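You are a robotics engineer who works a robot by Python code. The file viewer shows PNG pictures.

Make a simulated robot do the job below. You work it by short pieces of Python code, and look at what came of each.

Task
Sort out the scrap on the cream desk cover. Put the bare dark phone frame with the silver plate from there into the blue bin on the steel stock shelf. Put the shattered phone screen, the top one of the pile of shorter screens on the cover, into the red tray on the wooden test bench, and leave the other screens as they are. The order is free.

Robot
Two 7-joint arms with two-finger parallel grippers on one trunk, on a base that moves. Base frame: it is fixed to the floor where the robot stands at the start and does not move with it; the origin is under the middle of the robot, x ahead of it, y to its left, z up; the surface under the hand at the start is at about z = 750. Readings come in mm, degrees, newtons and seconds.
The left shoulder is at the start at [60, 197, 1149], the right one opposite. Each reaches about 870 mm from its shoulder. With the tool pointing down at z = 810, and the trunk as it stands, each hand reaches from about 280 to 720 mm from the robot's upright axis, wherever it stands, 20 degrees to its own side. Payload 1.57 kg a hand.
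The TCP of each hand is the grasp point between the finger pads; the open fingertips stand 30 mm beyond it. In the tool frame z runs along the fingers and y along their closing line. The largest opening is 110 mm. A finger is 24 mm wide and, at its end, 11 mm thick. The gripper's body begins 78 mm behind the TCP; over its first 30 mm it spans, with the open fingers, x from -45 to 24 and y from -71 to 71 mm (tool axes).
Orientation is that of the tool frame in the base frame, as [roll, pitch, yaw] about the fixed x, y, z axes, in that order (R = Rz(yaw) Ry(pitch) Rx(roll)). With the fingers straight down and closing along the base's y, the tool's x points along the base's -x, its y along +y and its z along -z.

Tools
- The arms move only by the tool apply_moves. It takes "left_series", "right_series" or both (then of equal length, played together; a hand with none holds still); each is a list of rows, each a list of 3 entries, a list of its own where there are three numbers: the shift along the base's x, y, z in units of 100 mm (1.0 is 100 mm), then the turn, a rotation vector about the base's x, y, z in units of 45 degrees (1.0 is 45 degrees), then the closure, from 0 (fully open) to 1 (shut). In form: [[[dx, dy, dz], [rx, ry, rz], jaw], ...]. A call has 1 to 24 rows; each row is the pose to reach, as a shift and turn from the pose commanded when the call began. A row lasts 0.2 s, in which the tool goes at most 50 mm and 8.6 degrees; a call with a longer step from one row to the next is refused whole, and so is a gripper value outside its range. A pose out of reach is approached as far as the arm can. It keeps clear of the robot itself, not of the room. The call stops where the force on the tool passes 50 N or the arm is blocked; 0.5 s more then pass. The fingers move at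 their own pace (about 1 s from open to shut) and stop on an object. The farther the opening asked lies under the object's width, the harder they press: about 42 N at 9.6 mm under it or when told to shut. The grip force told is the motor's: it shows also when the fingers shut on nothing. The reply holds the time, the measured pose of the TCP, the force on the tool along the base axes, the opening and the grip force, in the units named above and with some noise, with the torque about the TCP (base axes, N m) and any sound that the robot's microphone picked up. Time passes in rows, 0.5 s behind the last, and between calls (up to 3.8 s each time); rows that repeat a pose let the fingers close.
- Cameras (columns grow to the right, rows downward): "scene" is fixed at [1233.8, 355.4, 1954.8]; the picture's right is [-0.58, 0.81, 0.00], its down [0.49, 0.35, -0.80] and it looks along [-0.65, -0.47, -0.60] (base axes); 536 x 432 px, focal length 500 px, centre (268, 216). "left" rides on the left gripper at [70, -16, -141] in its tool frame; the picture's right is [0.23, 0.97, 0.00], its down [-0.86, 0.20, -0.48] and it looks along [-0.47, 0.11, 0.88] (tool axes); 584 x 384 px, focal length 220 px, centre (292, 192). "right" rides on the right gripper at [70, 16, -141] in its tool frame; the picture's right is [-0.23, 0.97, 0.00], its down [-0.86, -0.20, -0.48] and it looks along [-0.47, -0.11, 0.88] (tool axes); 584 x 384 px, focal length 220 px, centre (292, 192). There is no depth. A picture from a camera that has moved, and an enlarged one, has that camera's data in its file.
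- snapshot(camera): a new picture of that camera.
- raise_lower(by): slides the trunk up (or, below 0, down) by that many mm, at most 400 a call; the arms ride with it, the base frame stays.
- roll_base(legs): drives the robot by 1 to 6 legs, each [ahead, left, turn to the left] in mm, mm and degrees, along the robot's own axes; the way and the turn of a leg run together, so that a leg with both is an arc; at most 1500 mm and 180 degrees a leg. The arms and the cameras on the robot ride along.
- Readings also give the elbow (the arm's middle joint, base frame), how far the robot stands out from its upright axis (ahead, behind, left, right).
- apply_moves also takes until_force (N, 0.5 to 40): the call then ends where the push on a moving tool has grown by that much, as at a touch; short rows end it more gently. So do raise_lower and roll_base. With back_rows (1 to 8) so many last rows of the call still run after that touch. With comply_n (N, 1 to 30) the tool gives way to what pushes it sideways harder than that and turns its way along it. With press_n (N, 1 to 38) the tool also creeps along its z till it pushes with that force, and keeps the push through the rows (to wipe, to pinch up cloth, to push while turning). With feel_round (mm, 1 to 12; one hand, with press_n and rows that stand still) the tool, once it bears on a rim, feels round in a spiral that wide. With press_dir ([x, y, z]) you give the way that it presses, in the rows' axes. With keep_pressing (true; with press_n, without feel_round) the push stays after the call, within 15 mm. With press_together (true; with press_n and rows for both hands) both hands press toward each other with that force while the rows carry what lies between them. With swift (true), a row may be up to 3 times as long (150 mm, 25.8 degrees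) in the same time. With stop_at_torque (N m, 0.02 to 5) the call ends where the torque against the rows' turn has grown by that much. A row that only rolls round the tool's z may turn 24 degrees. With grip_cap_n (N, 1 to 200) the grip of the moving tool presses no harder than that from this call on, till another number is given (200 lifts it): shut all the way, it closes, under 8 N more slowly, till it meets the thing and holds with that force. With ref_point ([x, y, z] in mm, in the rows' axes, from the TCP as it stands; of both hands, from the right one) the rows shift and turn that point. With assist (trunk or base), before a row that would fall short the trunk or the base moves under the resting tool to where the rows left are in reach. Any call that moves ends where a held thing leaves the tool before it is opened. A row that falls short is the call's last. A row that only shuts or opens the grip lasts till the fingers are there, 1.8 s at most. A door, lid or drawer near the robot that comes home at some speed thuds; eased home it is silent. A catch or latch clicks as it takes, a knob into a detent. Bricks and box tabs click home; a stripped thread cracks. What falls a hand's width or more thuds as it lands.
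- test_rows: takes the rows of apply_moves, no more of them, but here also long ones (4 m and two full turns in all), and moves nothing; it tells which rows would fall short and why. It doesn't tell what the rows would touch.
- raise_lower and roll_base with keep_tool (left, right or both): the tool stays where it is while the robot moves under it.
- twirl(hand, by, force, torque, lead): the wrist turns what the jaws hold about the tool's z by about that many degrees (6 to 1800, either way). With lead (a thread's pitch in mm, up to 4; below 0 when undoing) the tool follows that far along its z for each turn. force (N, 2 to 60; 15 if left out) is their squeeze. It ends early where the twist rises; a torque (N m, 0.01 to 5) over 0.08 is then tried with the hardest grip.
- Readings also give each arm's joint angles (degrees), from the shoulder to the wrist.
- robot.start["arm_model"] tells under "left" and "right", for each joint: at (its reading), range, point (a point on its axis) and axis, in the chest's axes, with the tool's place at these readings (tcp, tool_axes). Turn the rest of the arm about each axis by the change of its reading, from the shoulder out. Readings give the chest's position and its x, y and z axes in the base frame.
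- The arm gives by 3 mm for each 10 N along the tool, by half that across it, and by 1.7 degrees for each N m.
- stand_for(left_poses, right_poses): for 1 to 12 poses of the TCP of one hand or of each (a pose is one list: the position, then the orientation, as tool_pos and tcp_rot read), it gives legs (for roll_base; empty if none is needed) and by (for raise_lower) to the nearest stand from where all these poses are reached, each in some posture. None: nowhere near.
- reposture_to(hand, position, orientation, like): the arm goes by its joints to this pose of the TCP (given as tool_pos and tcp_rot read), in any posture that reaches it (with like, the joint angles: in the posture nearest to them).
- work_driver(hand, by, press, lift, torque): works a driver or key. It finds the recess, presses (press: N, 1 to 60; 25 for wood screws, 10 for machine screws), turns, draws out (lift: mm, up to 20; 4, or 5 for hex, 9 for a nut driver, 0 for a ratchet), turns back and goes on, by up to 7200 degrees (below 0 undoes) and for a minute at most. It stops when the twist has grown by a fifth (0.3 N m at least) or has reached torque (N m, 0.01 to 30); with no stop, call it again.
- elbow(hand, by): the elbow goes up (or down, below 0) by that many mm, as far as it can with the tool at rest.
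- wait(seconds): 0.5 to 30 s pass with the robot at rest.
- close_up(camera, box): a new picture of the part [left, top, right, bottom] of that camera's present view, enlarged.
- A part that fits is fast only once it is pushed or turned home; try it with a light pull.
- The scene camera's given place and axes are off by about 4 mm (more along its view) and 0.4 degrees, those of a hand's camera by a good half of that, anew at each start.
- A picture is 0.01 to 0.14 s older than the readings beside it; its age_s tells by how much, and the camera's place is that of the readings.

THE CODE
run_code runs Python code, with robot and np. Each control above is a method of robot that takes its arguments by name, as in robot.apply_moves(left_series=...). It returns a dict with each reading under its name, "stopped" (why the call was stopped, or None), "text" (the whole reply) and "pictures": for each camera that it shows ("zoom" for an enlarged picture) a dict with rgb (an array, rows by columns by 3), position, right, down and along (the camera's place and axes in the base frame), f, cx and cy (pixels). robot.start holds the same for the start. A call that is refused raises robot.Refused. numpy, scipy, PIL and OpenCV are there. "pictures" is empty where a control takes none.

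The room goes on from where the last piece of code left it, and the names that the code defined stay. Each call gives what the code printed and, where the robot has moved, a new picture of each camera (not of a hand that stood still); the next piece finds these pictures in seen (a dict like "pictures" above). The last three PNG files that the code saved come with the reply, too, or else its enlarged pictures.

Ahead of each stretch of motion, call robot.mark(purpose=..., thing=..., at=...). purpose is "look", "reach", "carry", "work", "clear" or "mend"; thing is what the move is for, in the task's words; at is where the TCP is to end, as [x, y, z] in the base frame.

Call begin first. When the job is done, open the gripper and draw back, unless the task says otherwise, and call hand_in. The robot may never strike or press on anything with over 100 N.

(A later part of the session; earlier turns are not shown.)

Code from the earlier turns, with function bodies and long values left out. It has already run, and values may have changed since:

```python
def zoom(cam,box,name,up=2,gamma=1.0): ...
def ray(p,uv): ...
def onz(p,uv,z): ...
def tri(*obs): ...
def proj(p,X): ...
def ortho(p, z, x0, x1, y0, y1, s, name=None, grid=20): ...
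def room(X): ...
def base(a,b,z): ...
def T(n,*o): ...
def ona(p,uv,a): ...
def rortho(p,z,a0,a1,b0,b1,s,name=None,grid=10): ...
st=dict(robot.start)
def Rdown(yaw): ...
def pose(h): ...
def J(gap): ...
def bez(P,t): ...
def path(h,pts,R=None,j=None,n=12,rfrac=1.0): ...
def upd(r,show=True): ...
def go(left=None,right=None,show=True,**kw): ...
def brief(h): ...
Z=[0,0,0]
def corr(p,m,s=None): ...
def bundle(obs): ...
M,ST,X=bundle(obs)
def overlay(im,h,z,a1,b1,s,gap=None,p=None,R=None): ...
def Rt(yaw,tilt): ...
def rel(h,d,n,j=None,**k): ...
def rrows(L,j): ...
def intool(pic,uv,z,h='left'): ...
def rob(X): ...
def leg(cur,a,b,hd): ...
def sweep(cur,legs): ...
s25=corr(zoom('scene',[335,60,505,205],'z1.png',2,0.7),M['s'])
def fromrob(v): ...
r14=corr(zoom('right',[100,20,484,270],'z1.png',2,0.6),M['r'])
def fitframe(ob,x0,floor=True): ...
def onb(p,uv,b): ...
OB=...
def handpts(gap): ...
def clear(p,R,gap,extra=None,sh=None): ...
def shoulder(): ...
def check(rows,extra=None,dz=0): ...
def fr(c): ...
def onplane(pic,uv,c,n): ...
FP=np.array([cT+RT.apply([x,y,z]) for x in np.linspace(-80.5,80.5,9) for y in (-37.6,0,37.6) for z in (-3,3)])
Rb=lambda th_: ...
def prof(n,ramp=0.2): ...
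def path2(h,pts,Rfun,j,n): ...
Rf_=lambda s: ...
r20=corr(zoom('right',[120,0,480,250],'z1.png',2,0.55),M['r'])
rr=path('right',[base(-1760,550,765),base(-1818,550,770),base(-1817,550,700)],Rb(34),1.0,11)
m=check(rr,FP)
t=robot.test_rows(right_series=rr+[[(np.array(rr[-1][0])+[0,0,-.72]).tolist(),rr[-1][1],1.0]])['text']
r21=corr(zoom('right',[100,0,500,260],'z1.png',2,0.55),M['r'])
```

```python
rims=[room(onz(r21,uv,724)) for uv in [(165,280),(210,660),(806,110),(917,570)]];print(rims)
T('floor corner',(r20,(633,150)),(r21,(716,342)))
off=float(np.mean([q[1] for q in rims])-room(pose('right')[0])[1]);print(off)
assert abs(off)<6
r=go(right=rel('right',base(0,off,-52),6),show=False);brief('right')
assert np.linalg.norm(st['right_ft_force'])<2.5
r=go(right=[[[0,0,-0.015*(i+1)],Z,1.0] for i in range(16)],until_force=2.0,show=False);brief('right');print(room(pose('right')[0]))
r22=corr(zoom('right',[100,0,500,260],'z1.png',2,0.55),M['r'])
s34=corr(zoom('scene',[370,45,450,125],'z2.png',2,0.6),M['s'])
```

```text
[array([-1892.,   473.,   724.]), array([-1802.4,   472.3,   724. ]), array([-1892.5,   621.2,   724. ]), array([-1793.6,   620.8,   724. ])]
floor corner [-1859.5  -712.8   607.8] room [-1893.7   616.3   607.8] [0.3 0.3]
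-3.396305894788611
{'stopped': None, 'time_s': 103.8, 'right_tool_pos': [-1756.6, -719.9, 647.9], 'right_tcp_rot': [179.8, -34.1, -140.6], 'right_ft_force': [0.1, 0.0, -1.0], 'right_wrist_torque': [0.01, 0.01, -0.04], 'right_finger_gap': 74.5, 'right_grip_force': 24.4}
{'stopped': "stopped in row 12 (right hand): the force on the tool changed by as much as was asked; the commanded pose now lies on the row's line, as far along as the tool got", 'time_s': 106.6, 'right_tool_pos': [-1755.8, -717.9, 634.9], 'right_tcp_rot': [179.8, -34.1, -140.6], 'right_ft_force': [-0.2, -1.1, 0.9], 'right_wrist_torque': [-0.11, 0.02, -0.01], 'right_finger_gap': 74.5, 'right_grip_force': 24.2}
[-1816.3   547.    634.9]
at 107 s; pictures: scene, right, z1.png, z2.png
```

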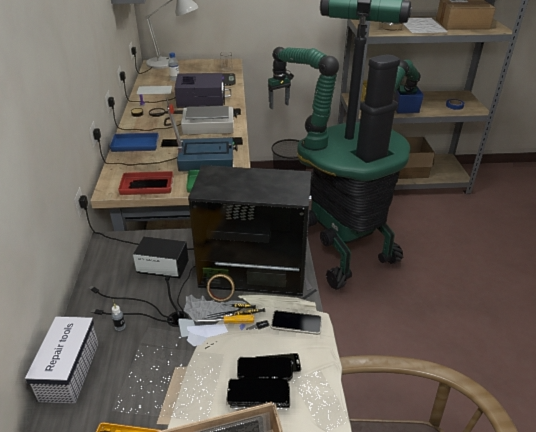

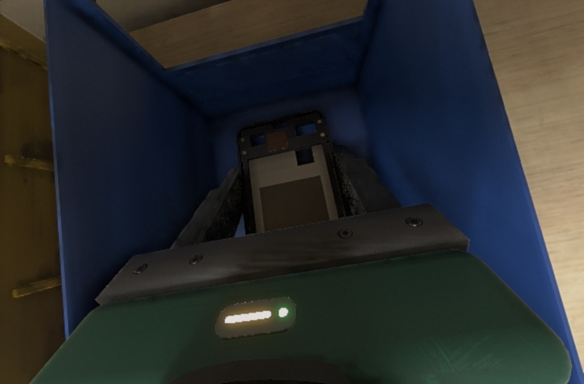

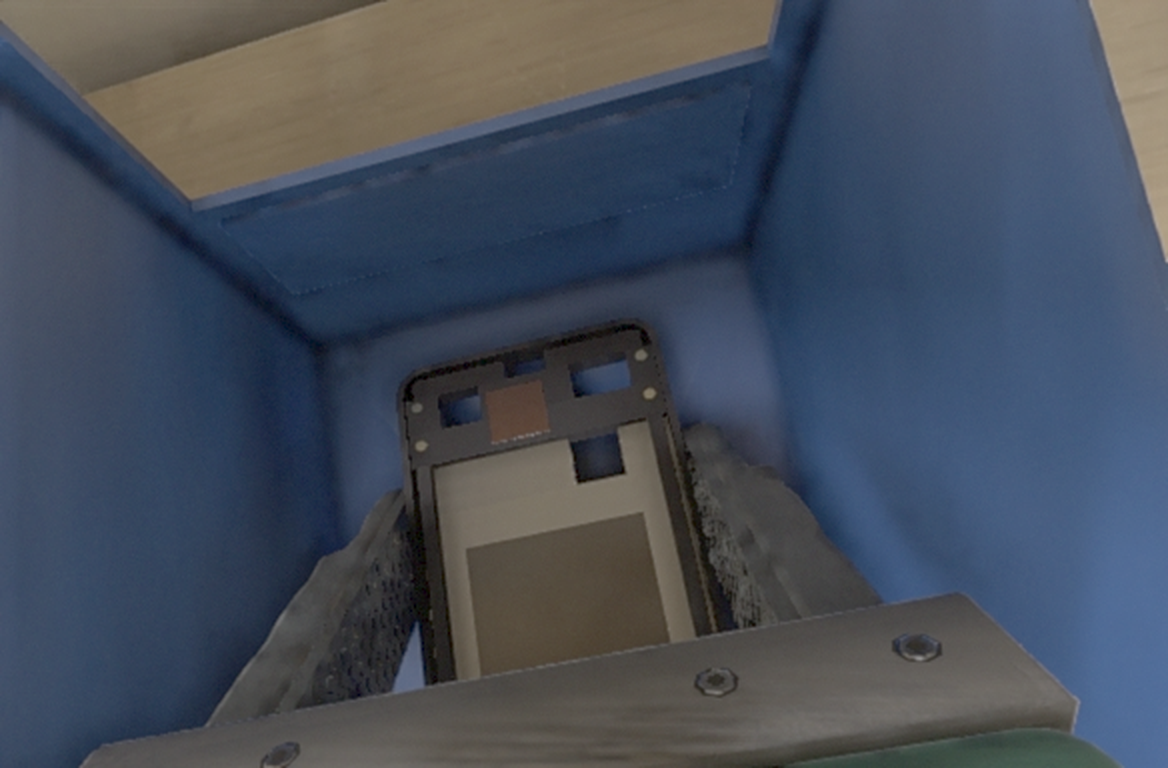

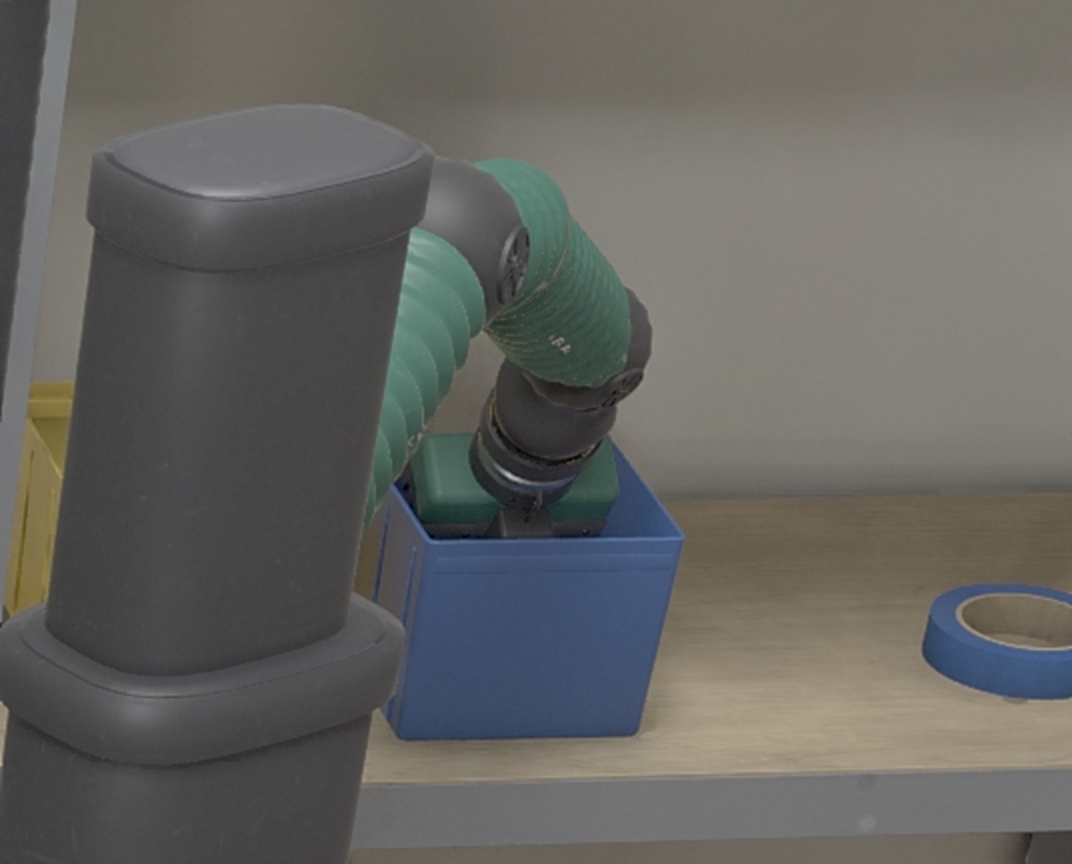

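```python
OB.update(binL=(-1900,-1671,473,479,600,724),binR=(-1900,-1671,616,622,600,724))
end=base(-1570,547,810)
robot.mark(purpose='clear',thing='bare dark phone frame with the silver plate',at=end.tolist())
r=go(right=[[[0,0,0.01],Z,J(85)],[[0,0,0.015],Z,J(85)]],show=False);brief('right')
assert st['right_finger_gap']>80
r23=corr(zoom('right',[100,0,500,260],'t.png',2,0.55),M['r'])
rr=path('right',[base(-1815,547,760),base(-1740,547,785),end],None,J(85),13)
m=check(rr[1:]);t=robot.test_rows(right_series=rr)['text'];print(t)
assert m>=8 and 'every row' in t
r=go(right=rr)
r24=corr(zoom('right',[130,0,450,230],'z1.png',2,0.55),M['r'])
s35=corr(zoom('scene',[0,0,536,432],'z2.png',2,0.7),M['s'])
```

```text
{'stopped': None, 'time_s': 107.6, 'right_tool_pos': [-1756.0, -717.1, 634.9], 'right_tcp_rot': [179.7, -34.0, -140.6], 'right_ft_force': [-0.5, 0.1, -0.5], 'right_wrist_torque': [-0.01, -0.04, 0.0], 'right_finger_gap': 85.4, 'right_grip_force': 0.0}
{'mid': (26, 1), 'up': (25, 5), 'yellow': (49, 3), 'binN': (31, 1), 'binL': (10, 2), 'binR': (10, 1), 'binF': (52, 1)}
every row is in reach
time_s: 110.8
left_tool_pos: [-767.4, -1011.6, 892.0]
left_tcp_rot: [-179.6, 0.0, 66.5]
left_ft_force: [-0.6, -0.3, -0.2]
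left_wrist_torque: [0.03, -0.06, 0.01]
left_finger_gap: 82.1
left_grip_force: 0.0
left_joint angles: [12.0, -16.5, -1.2, 117.1, 0.2, 79.5, -13.2]
left_elbow: [-710.0, -708.3, 1158.2]
right_tool_pos: [-1562.6, -563.9, 811.1]
right_tcp_rot: [179.7, -34.0, -140.6]
right_ft_force: [-0.2, 0.2, -0.4]
right_wrist_torque: [-0.01, -0.03, 0.0]
right_finger_gap: 85.4
right_grip_force: 0.0
right_joint angles: [77.0, 14.5, -9.2, 106.5, 43.2, 48.1, 95.2]
right_elbow: [-1190.0, -575.2, 1139.5]
right joints allow a turn about the tool's z of: [80.0, -290.0]
trunk travel left (down, up): [-344.0, 646.0]
robot x, y, heading: [-875.6, -625.6, -113.4]
stands out: [355.0, 323.0, 312.0, 715.0]
chest position: [-877.8, -626.8, 848.0]
chest axes: [[-0.3983, -0.9172, -0.0006], [0.9172, -0.3983, 0.0012], [-0.0014, -0.0001, 1.0]]
at 111 s; pictures: scene, right, t.png, z1.png, z2.png
```

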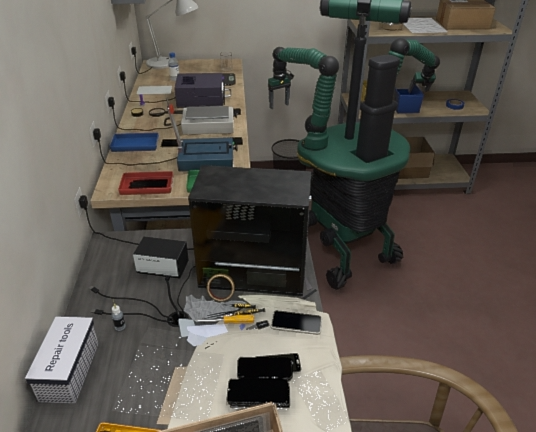

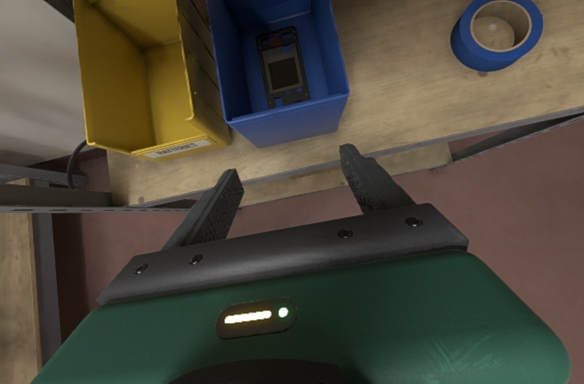

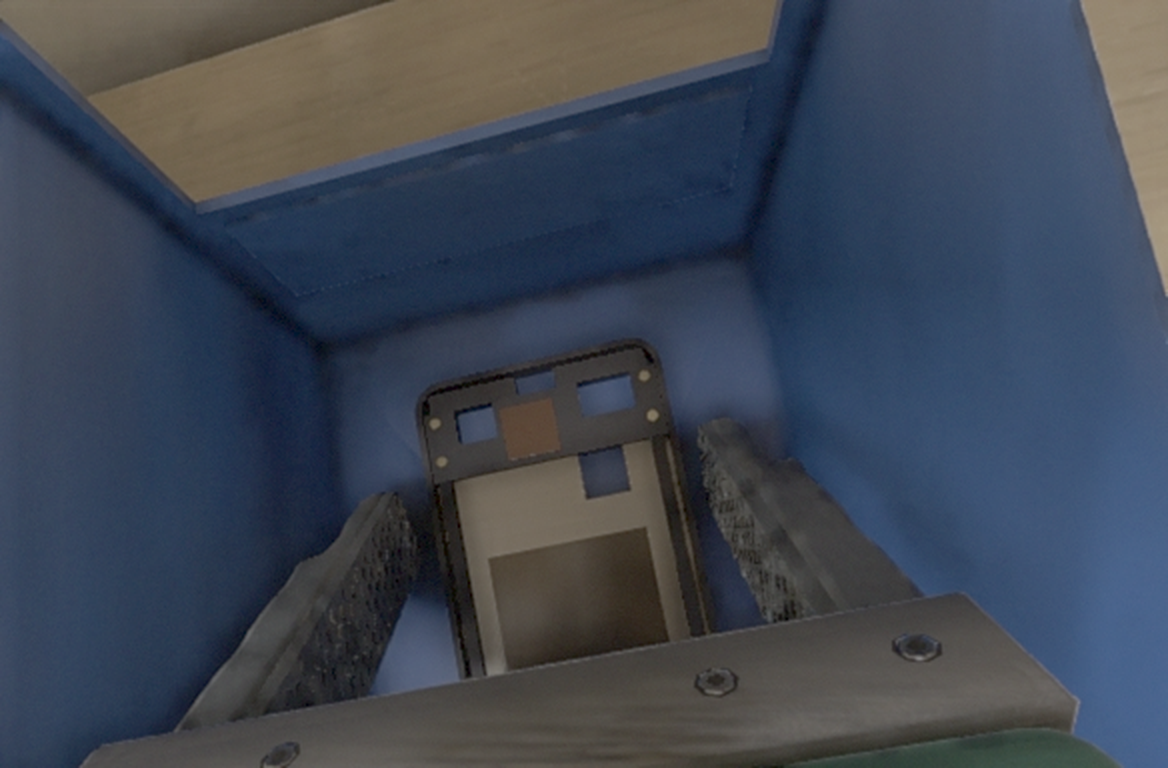

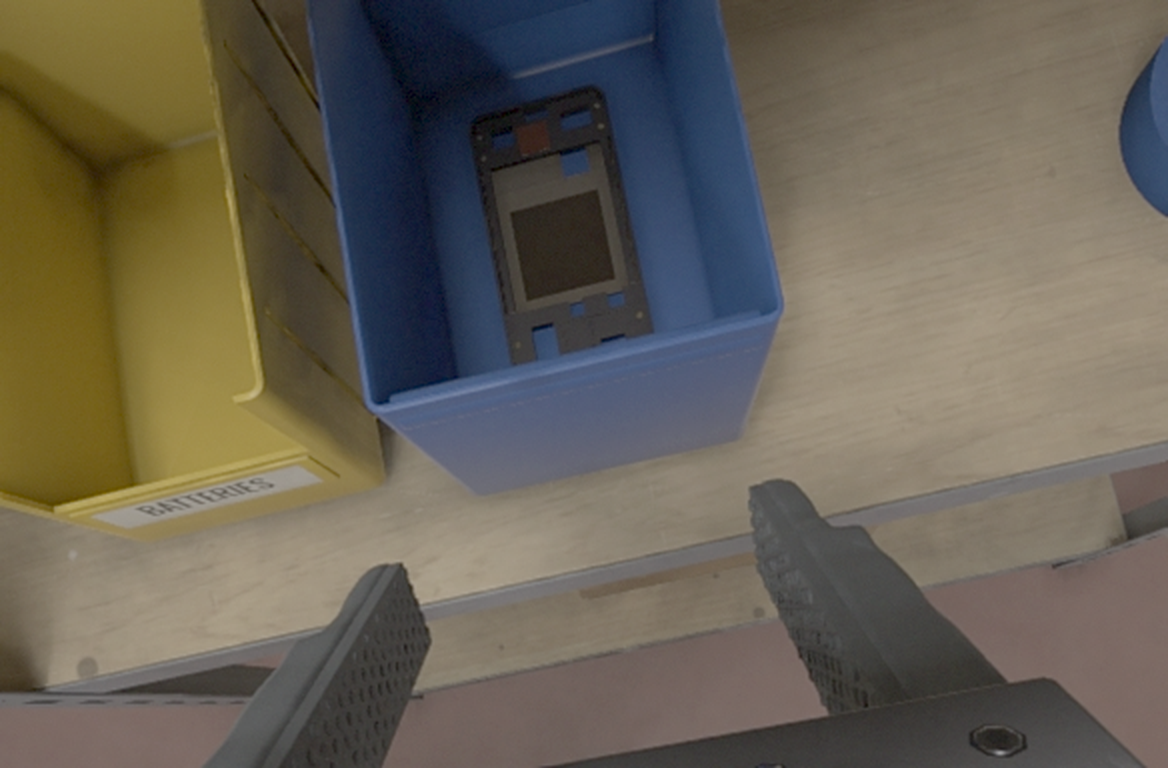

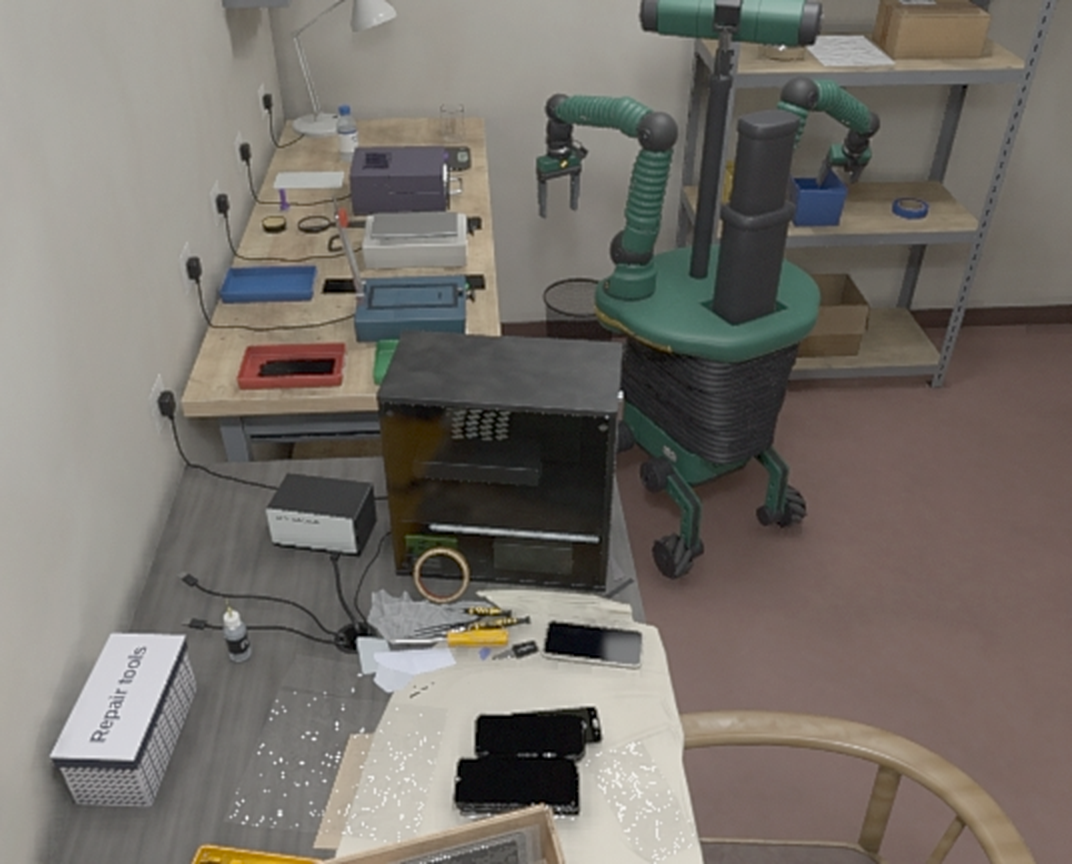

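Request:
hand_in()

```text
Handed in.
```

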